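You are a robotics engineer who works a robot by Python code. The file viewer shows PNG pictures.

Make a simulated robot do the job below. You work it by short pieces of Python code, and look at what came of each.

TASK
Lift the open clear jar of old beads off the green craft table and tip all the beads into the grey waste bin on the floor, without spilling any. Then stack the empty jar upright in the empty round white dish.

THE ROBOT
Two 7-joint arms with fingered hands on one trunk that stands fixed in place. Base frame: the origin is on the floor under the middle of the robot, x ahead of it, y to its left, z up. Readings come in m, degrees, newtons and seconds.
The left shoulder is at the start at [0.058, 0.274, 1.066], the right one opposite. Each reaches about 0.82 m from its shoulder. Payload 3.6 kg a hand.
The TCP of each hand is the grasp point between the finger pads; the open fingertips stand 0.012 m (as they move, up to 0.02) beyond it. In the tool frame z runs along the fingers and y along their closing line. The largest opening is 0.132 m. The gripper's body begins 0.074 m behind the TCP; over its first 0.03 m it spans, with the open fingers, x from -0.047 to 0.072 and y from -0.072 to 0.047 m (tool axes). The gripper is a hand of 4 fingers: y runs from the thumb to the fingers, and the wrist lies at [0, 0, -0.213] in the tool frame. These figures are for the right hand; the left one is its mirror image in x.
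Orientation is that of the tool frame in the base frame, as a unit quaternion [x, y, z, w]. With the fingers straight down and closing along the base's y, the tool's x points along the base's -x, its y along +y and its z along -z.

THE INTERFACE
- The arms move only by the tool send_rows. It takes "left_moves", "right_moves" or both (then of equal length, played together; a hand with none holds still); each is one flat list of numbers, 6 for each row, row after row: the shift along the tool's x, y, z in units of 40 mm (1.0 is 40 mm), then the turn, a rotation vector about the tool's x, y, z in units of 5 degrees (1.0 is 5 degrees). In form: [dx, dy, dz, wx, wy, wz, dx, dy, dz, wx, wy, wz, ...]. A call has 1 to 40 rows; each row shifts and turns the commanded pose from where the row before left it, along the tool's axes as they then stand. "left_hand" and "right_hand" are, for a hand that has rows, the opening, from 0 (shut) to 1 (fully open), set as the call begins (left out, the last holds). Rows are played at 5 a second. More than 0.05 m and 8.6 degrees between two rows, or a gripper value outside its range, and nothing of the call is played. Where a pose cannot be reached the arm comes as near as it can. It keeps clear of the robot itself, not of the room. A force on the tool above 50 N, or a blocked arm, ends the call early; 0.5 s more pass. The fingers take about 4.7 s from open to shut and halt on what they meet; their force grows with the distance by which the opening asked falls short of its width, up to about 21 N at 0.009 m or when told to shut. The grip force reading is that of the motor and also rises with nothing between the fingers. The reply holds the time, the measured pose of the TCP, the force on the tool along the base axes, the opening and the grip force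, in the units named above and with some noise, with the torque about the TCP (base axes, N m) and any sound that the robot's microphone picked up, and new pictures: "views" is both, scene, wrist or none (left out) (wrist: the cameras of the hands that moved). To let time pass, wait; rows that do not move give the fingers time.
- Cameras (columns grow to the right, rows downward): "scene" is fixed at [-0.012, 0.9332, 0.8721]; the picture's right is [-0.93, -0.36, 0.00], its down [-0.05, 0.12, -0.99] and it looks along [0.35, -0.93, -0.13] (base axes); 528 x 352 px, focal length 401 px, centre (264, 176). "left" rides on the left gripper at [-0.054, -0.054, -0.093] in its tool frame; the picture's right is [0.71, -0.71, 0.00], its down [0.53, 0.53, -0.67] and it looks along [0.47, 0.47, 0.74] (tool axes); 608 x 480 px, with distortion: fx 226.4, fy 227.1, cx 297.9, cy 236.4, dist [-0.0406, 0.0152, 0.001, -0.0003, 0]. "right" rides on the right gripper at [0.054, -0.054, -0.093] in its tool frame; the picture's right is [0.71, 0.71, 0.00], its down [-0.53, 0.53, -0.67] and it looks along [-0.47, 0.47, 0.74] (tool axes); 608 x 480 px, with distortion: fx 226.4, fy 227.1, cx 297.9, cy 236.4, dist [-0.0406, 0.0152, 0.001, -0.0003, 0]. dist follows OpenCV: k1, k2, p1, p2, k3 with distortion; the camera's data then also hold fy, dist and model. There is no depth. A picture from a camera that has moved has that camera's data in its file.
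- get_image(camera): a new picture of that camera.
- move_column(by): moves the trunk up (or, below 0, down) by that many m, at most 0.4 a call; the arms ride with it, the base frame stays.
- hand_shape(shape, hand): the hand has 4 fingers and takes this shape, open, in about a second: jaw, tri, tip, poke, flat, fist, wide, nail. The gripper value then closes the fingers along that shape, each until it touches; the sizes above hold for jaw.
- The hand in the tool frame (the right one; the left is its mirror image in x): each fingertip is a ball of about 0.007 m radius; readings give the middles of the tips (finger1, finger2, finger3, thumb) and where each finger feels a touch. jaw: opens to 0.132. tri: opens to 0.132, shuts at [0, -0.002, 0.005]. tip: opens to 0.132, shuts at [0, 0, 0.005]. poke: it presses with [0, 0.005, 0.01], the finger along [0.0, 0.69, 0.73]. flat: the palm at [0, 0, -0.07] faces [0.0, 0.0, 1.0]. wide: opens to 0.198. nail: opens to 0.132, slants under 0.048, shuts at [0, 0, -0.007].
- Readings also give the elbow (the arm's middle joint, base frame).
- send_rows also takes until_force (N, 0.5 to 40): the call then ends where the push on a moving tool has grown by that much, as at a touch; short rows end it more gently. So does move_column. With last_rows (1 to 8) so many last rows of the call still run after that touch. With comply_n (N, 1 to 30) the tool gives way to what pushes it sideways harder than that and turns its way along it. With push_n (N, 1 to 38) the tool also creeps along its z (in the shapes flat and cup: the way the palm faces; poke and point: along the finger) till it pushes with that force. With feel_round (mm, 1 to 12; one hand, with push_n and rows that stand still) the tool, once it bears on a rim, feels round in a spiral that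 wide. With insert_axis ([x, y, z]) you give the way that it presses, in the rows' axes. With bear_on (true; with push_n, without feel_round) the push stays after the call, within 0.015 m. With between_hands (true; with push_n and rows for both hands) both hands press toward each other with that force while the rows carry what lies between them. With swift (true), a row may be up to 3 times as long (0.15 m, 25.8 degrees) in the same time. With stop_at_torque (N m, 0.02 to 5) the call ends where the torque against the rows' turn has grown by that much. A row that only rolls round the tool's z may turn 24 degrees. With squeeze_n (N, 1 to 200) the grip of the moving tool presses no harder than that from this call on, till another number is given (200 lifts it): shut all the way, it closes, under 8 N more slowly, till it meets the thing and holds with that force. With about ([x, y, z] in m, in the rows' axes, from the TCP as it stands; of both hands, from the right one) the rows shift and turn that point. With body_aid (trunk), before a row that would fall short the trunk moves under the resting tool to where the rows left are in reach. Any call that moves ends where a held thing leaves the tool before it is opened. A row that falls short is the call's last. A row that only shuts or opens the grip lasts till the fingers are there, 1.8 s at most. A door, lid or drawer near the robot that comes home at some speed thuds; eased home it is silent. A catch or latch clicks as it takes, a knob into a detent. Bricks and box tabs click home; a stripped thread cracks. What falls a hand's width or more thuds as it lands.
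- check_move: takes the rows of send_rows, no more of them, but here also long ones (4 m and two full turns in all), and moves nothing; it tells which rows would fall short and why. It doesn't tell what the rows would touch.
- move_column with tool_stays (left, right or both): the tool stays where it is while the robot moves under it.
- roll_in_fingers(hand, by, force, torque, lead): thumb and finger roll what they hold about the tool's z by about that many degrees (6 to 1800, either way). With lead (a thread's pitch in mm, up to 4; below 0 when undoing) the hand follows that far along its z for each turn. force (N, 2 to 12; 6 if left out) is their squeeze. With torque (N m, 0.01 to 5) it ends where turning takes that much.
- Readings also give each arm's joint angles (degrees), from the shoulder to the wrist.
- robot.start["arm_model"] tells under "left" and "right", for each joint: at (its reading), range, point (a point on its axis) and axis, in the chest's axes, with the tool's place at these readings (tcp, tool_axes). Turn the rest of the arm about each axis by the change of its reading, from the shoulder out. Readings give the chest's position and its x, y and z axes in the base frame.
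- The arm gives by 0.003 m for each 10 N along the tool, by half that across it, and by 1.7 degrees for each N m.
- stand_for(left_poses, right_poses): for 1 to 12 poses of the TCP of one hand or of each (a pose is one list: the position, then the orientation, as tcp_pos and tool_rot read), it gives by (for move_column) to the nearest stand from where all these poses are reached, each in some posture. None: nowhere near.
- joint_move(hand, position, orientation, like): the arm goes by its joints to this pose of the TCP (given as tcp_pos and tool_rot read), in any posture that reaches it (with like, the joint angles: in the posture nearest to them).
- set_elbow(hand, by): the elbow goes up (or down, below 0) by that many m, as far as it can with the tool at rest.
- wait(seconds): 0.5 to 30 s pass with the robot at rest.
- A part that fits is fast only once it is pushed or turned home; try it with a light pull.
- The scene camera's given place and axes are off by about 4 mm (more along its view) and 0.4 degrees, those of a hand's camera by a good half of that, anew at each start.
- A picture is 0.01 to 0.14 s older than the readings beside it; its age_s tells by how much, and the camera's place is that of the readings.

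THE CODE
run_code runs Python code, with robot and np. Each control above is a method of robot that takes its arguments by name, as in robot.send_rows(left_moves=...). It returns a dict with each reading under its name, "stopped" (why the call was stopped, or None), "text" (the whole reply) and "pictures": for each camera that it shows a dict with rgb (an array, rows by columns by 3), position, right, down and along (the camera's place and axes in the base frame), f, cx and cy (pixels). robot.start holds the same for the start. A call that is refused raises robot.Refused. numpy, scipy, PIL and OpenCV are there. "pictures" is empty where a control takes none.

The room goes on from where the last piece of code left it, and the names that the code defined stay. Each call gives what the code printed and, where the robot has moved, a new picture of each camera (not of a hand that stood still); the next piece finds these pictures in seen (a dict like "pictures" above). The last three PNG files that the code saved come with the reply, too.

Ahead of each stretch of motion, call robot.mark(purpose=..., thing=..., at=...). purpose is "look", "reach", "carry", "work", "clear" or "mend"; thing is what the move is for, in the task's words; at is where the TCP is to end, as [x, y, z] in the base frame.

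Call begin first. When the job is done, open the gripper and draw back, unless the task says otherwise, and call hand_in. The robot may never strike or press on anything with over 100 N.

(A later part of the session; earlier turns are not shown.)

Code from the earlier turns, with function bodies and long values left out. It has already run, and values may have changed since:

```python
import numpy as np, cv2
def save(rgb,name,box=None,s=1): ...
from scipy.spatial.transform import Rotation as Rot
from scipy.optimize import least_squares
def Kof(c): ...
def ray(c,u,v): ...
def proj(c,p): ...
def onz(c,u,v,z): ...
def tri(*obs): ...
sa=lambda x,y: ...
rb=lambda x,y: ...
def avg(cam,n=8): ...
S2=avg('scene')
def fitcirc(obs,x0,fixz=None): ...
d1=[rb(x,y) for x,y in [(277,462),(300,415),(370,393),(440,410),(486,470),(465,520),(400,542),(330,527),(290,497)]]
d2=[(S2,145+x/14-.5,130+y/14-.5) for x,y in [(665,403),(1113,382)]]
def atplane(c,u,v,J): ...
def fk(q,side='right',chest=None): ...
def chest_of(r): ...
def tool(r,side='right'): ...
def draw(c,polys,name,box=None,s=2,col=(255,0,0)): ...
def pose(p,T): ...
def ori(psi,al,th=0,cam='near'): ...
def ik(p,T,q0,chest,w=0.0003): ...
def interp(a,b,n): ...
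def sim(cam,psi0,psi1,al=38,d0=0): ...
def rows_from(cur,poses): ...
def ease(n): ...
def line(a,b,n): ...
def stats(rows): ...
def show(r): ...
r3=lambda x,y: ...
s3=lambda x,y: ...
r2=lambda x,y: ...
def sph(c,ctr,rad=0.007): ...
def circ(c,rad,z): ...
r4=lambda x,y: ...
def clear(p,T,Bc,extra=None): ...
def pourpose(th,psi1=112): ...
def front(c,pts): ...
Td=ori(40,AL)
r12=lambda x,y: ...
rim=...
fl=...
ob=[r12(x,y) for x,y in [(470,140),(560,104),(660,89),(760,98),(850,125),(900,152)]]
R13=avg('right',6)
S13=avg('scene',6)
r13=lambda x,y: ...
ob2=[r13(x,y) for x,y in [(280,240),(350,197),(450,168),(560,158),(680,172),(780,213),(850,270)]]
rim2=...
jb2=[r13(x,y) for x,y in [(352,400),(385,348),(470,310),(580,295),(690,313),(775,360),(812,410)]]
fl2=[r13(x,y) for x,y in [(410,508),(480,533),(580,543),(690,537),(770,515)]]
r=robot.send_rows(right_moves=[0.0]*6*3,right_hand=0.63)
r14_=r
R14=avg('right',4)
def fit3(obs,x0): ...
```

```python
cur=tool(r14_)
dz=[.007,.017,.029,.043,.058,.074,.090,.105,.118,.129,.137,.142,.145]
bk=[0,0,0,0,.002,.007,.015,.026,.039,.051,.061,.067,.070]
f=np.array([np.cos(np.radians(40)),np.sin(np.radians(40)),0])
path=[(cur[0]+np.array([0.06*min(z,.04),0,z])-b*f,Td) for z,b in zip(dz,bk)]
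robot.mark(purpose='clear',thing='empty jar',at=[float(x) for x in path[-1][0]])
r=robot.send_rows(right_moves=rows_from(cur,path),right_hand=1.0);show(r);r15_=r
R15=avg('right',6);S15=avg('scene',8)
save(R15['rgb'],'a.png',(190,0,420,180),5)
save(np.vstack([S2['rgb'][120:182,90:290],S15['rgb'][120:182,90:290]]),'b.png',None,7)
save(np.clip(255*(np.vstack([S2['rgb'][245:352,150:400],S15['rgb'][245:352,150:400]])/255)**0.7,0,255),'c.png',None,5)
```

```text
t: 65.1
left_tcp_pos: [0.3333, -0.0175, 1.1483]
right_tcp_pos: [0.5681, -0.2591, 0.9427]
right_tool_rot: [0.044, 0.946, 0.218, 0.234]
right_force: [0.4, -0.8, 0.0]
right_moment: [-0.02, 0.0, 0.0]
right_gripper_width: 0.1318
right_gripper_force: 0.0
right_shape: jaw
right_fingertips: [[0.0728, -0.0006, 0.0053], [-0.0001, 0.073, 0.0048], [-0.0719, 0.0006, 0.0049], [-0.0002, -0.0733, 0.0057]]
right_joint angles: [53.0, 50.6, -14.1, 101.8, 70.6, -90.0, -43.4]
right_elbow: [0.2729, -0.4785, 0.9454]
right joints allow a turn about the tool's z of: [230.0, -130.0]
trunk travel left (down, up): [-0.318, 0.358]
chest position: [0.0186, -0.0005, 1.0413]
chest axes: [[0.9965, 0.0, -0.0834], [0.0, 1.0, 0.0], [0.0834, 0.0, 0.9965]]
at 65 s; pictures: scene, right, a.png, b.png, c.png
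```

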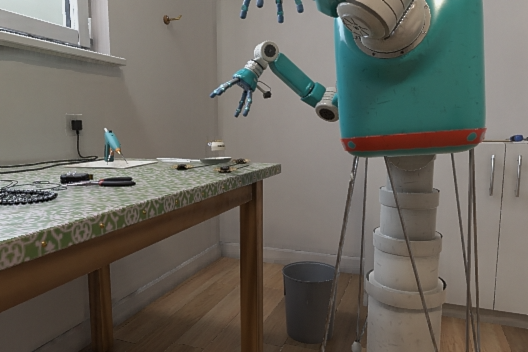

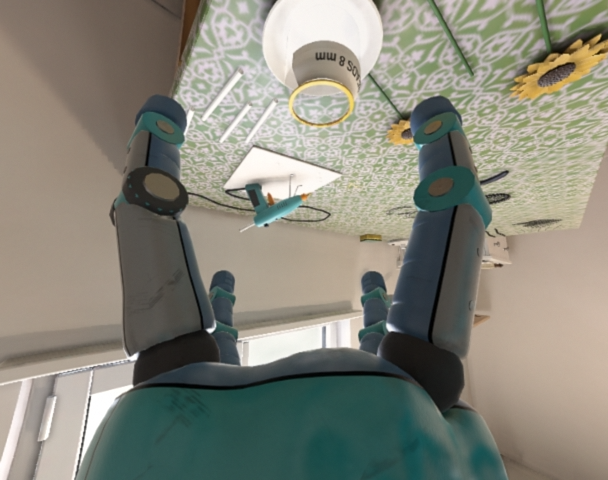

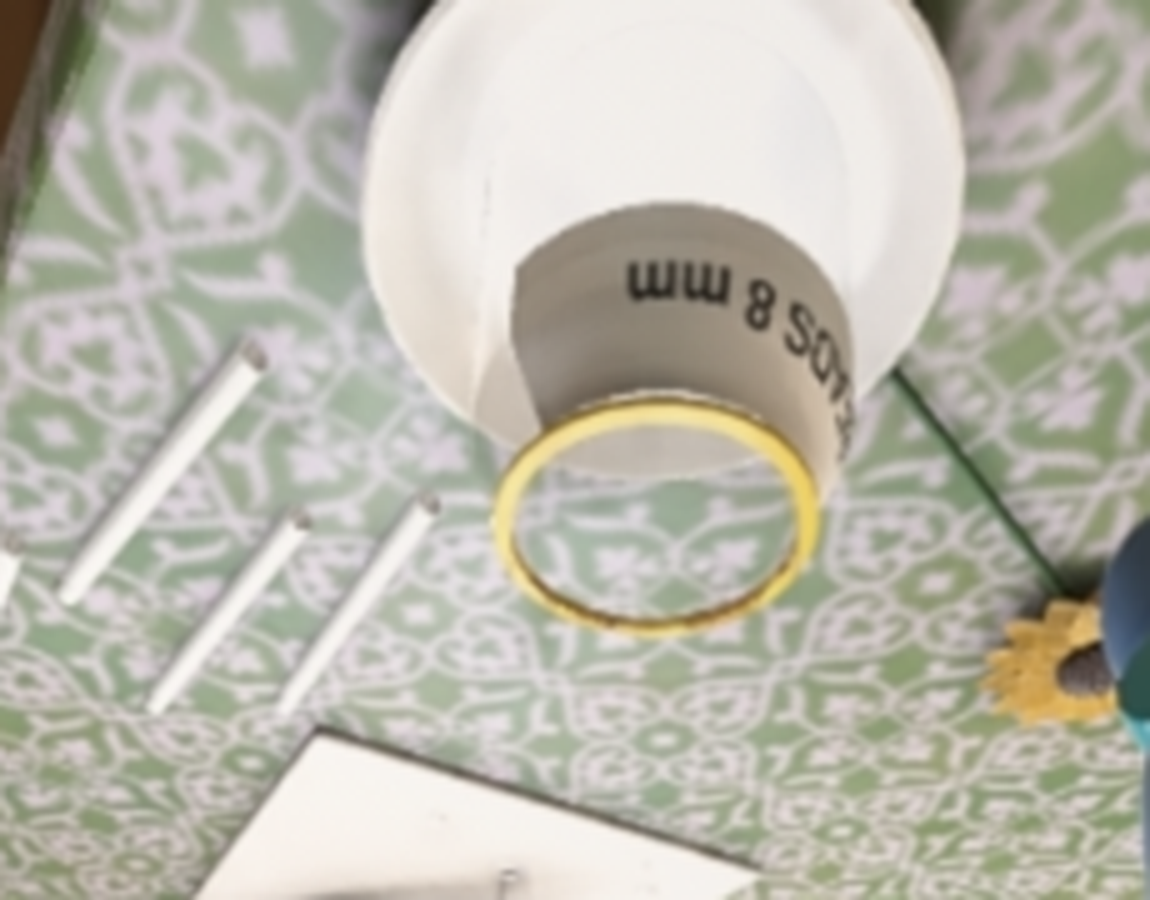

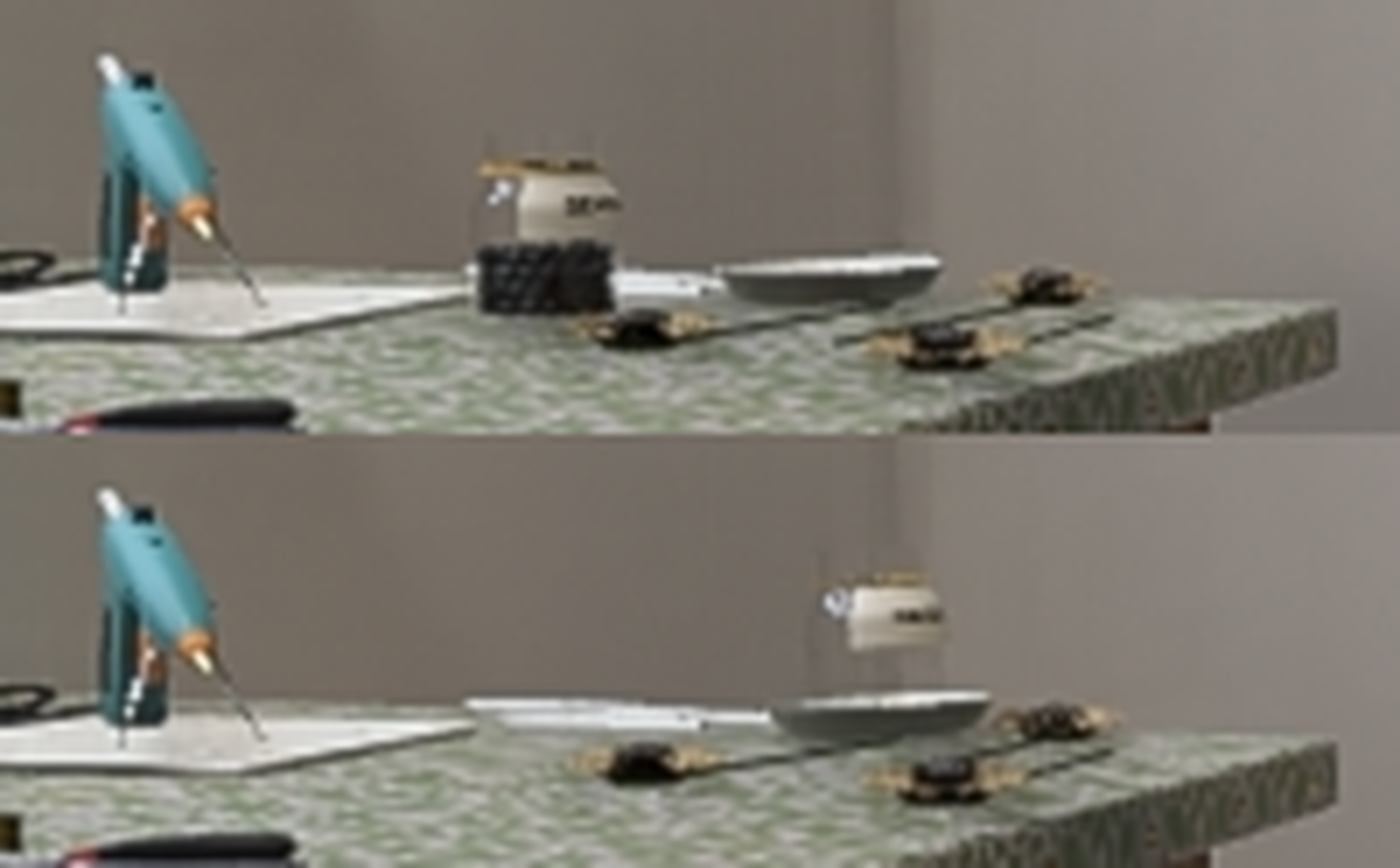

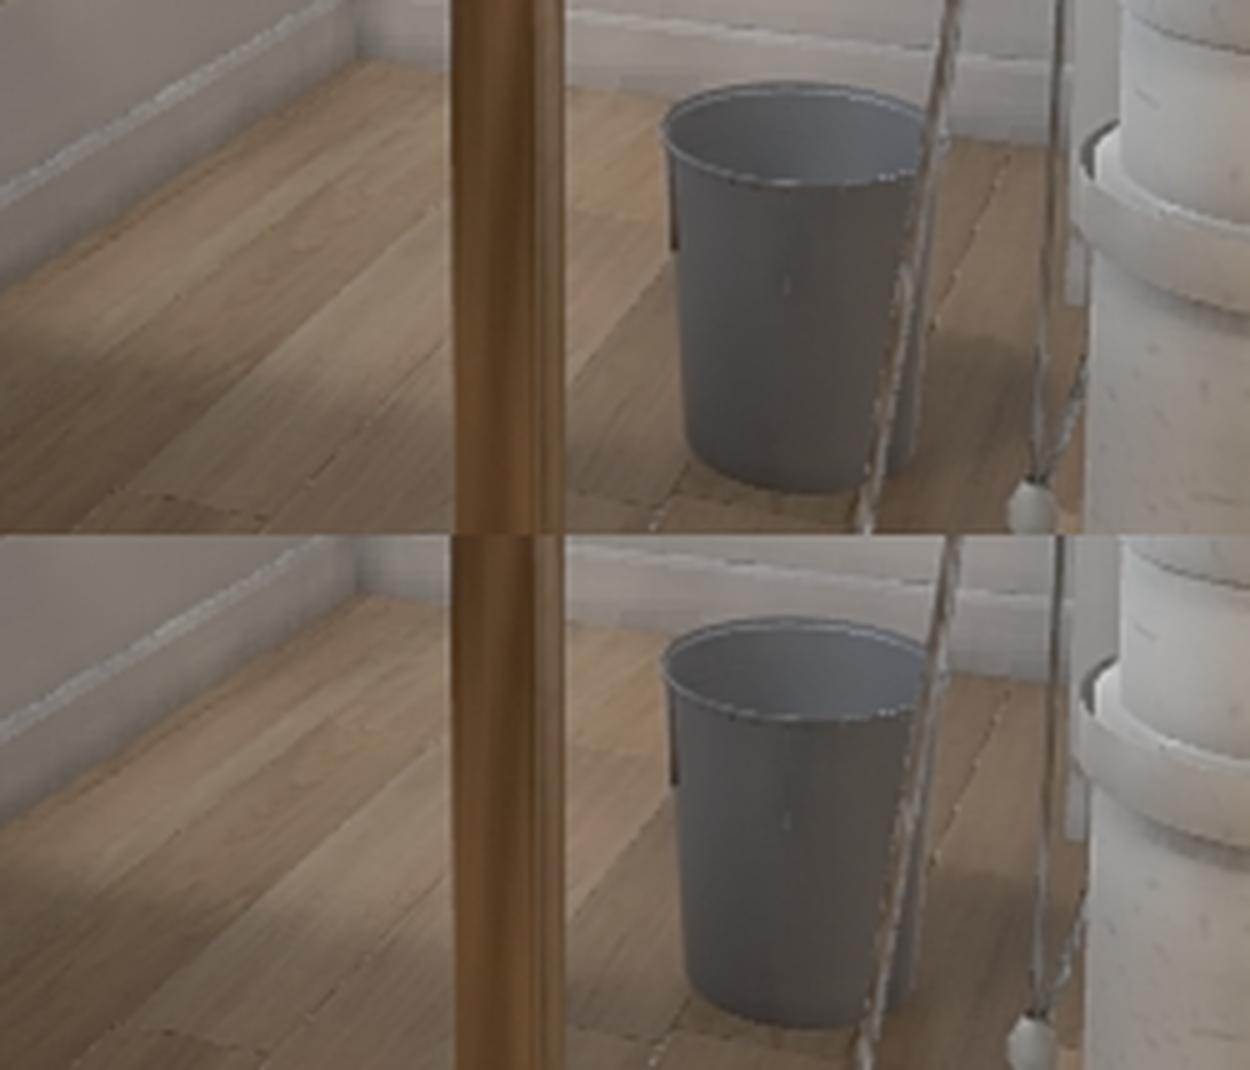

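```python
r15=lambda x,y:(R15,190+x/5-.5,y/5-.5)
s15=lambda x,y:(S15,90+x/7-.5,120+(y-434)/7-.5)
rim3=[r15(x,y) for x,y in [(435,8),(385,95),(366,210),(385,315),(440,395),(510,445),(600,473),(670,477),(750,464),(870,392),(935,295),(962,170),(945,65),(910,5)]]
print('dish',fit3(rim3+[s15(770,708),s15(992,697)],[0.6,-0.216,0.768,0.052]))
print('dish at z',fitcirc(rim3,[0.6,-0.216,0.767,0.052],.7665)[0])
ring3=[r15(x,y) for x,y in [(492,525),(520,455),(590,408),(665,395),(740,410),(800,460),(822,520),(795,580),(730,625),(655,637),(575,620),(515,577)]]
rc=fitcirc(ring3,[0.6,-0.216,0.825,0.028],.8245)[0];print('ring',rc)
e8=onz(*r15(760,303),.8095);print('8',e8,np.degrees(np.arctan2(e8[1]-rc[1],e8[0]-rc[0]+.001))%360)
em=onz(*r15(630,282),.809);print('m',em,np.degrees(np.arctan2(em[1]-rc[1],em[0]-rc[0]+.001))%360)
print('before',np.degrees(np.arctan2(-.1229+.1095,.6726-.7025))%360,np.degrees(np.arctan2(-.1378+.1095,.6855-.7025))%360)
print('stem3',onz(*r15(895,372),.752),onz(*r15(1065,590),.752))
print('stem1 now',onz(R15,432,2,.752),onz(R15,472,74,.752),'before',onz(*rb(525,358),.752),onz(*rb(720,526),.752))
a=robot.get_image(camera='right')['pictures']['right'];print(np.abs(a['rgb'][:130,250:400].astype(float)-R15['rgb'][:130,250:400]).mean())
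save(np.vstack([S13['rgb'][135:180,165:265],seen['scene']['rgb'][135:180,165:265]]),'b.png',None,12)
```

```text
dish (array([ 0.5951, -0.2068,  0.7619,  0.0545]), array([ 0.0656, -0.0223,  0.9976]), np.float64(4.0), 0.3)
dish at z [ 0.592  -0.2099  0.767   0.0527]
ring [ 0.5945 -0.2102  0.8323  0.028 ]
8 [ 0.563  -0.2189  0.8095] 195.98577894486058
m [ 0.5736 -0.2361  0.809 ] 232.48479225772928
before 204.1400396287845 239.00647942929834
stem3 [ 0.5846 -0.1425  0.752 ] [ 0.5931 -0.0462  0.752 ]
stem1 now [ 0.514  -0.1602  0.752 ] [ 0.5106 -0.0551  0.752 ] before [ 0.5248 -0.2112  0.752 ] [ 0.5324 -0.0548  0.752 ]
5.022880341880342
at 65 s; pictures: b.png
```

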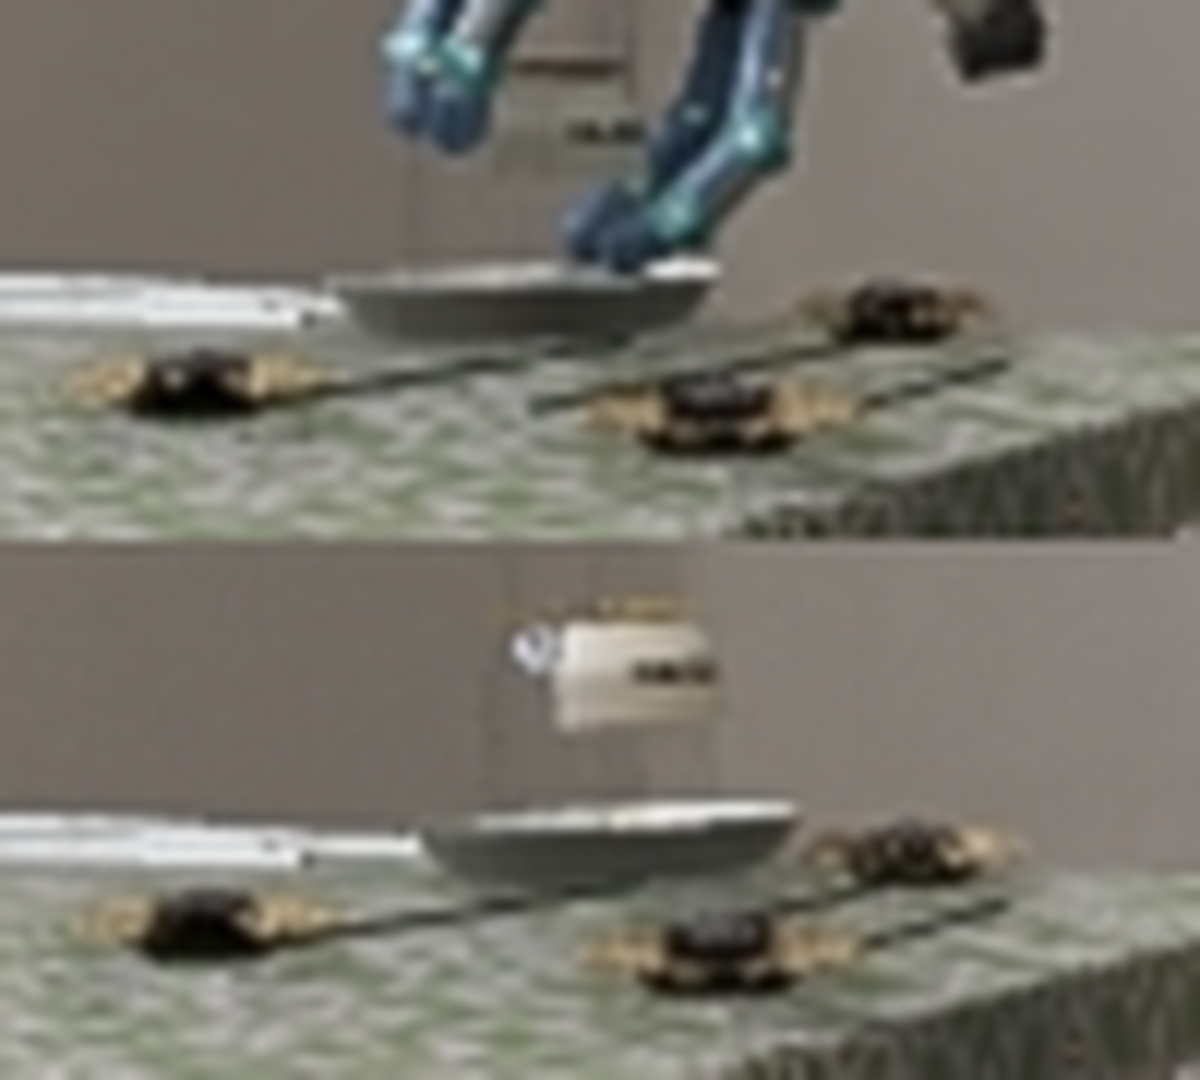

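```python
A=avg('right',6)
r=robot.wait(seconds=3);print(r['t'],r['right_tcp_pos'])
Bq=avg('right',6)
def sh(a,b,box):
    g=lambda c:c['rgb'][box[1]:box[3],box[0]:box[2]].mean(2).astype(np.float32)
    w=np.eye(2,3,dtype=np.float32);cc_,w=cv2.findTransformECC(g(a),g(b),w,cv2.MOTION_TRANSLATION);return np.round(w[:,2],2),round(cc_,3)
print('label',sh(R15,A,(295,35,365,85)),sh(A,Bq,(295,35,365,85)),'table',sh(R15,A,(200,10,260,70)),sh(A,Bq,(200,10,260,70)))
save(np.hstack([R15['rgb'][:150,240:410],Bq['rgb'][:150,240:410]]),'a.png',None,4)
```

```text
68.1 [0.5684, -0.259, 0.9426]
label (array([-0.,  0.], dtype=float32), 1.0) (array([ 0.13, -0.36], dtype=float32), 0.966) table (array([-0.,  0.], dtype=float32), 1.0) (array([-0.19, -0.49], dtype=float32), 0.893)
at 68 s; pictures: scene, a.png
```

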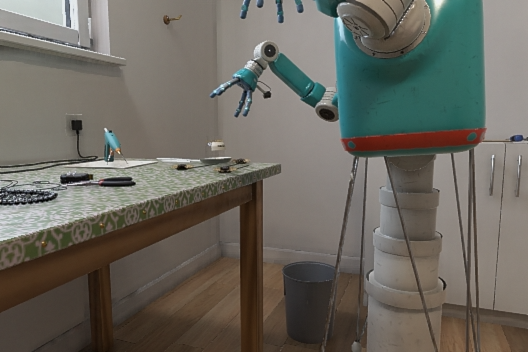

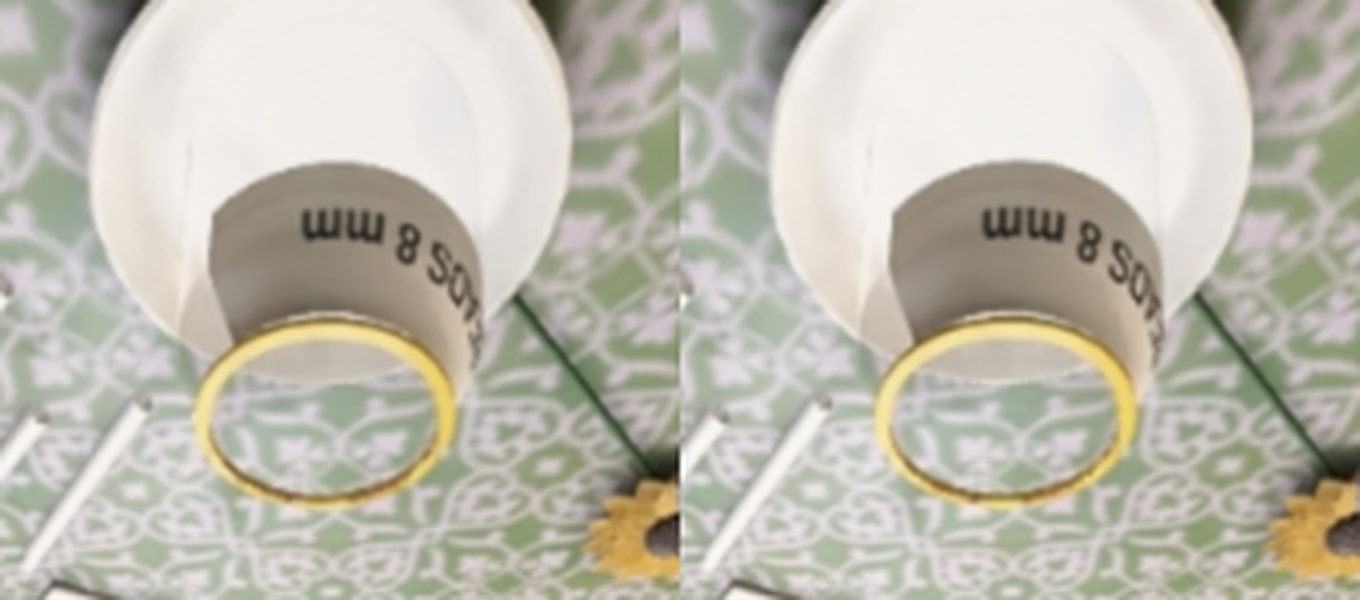

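Request:
hand_in()

```text
Handed in.
```

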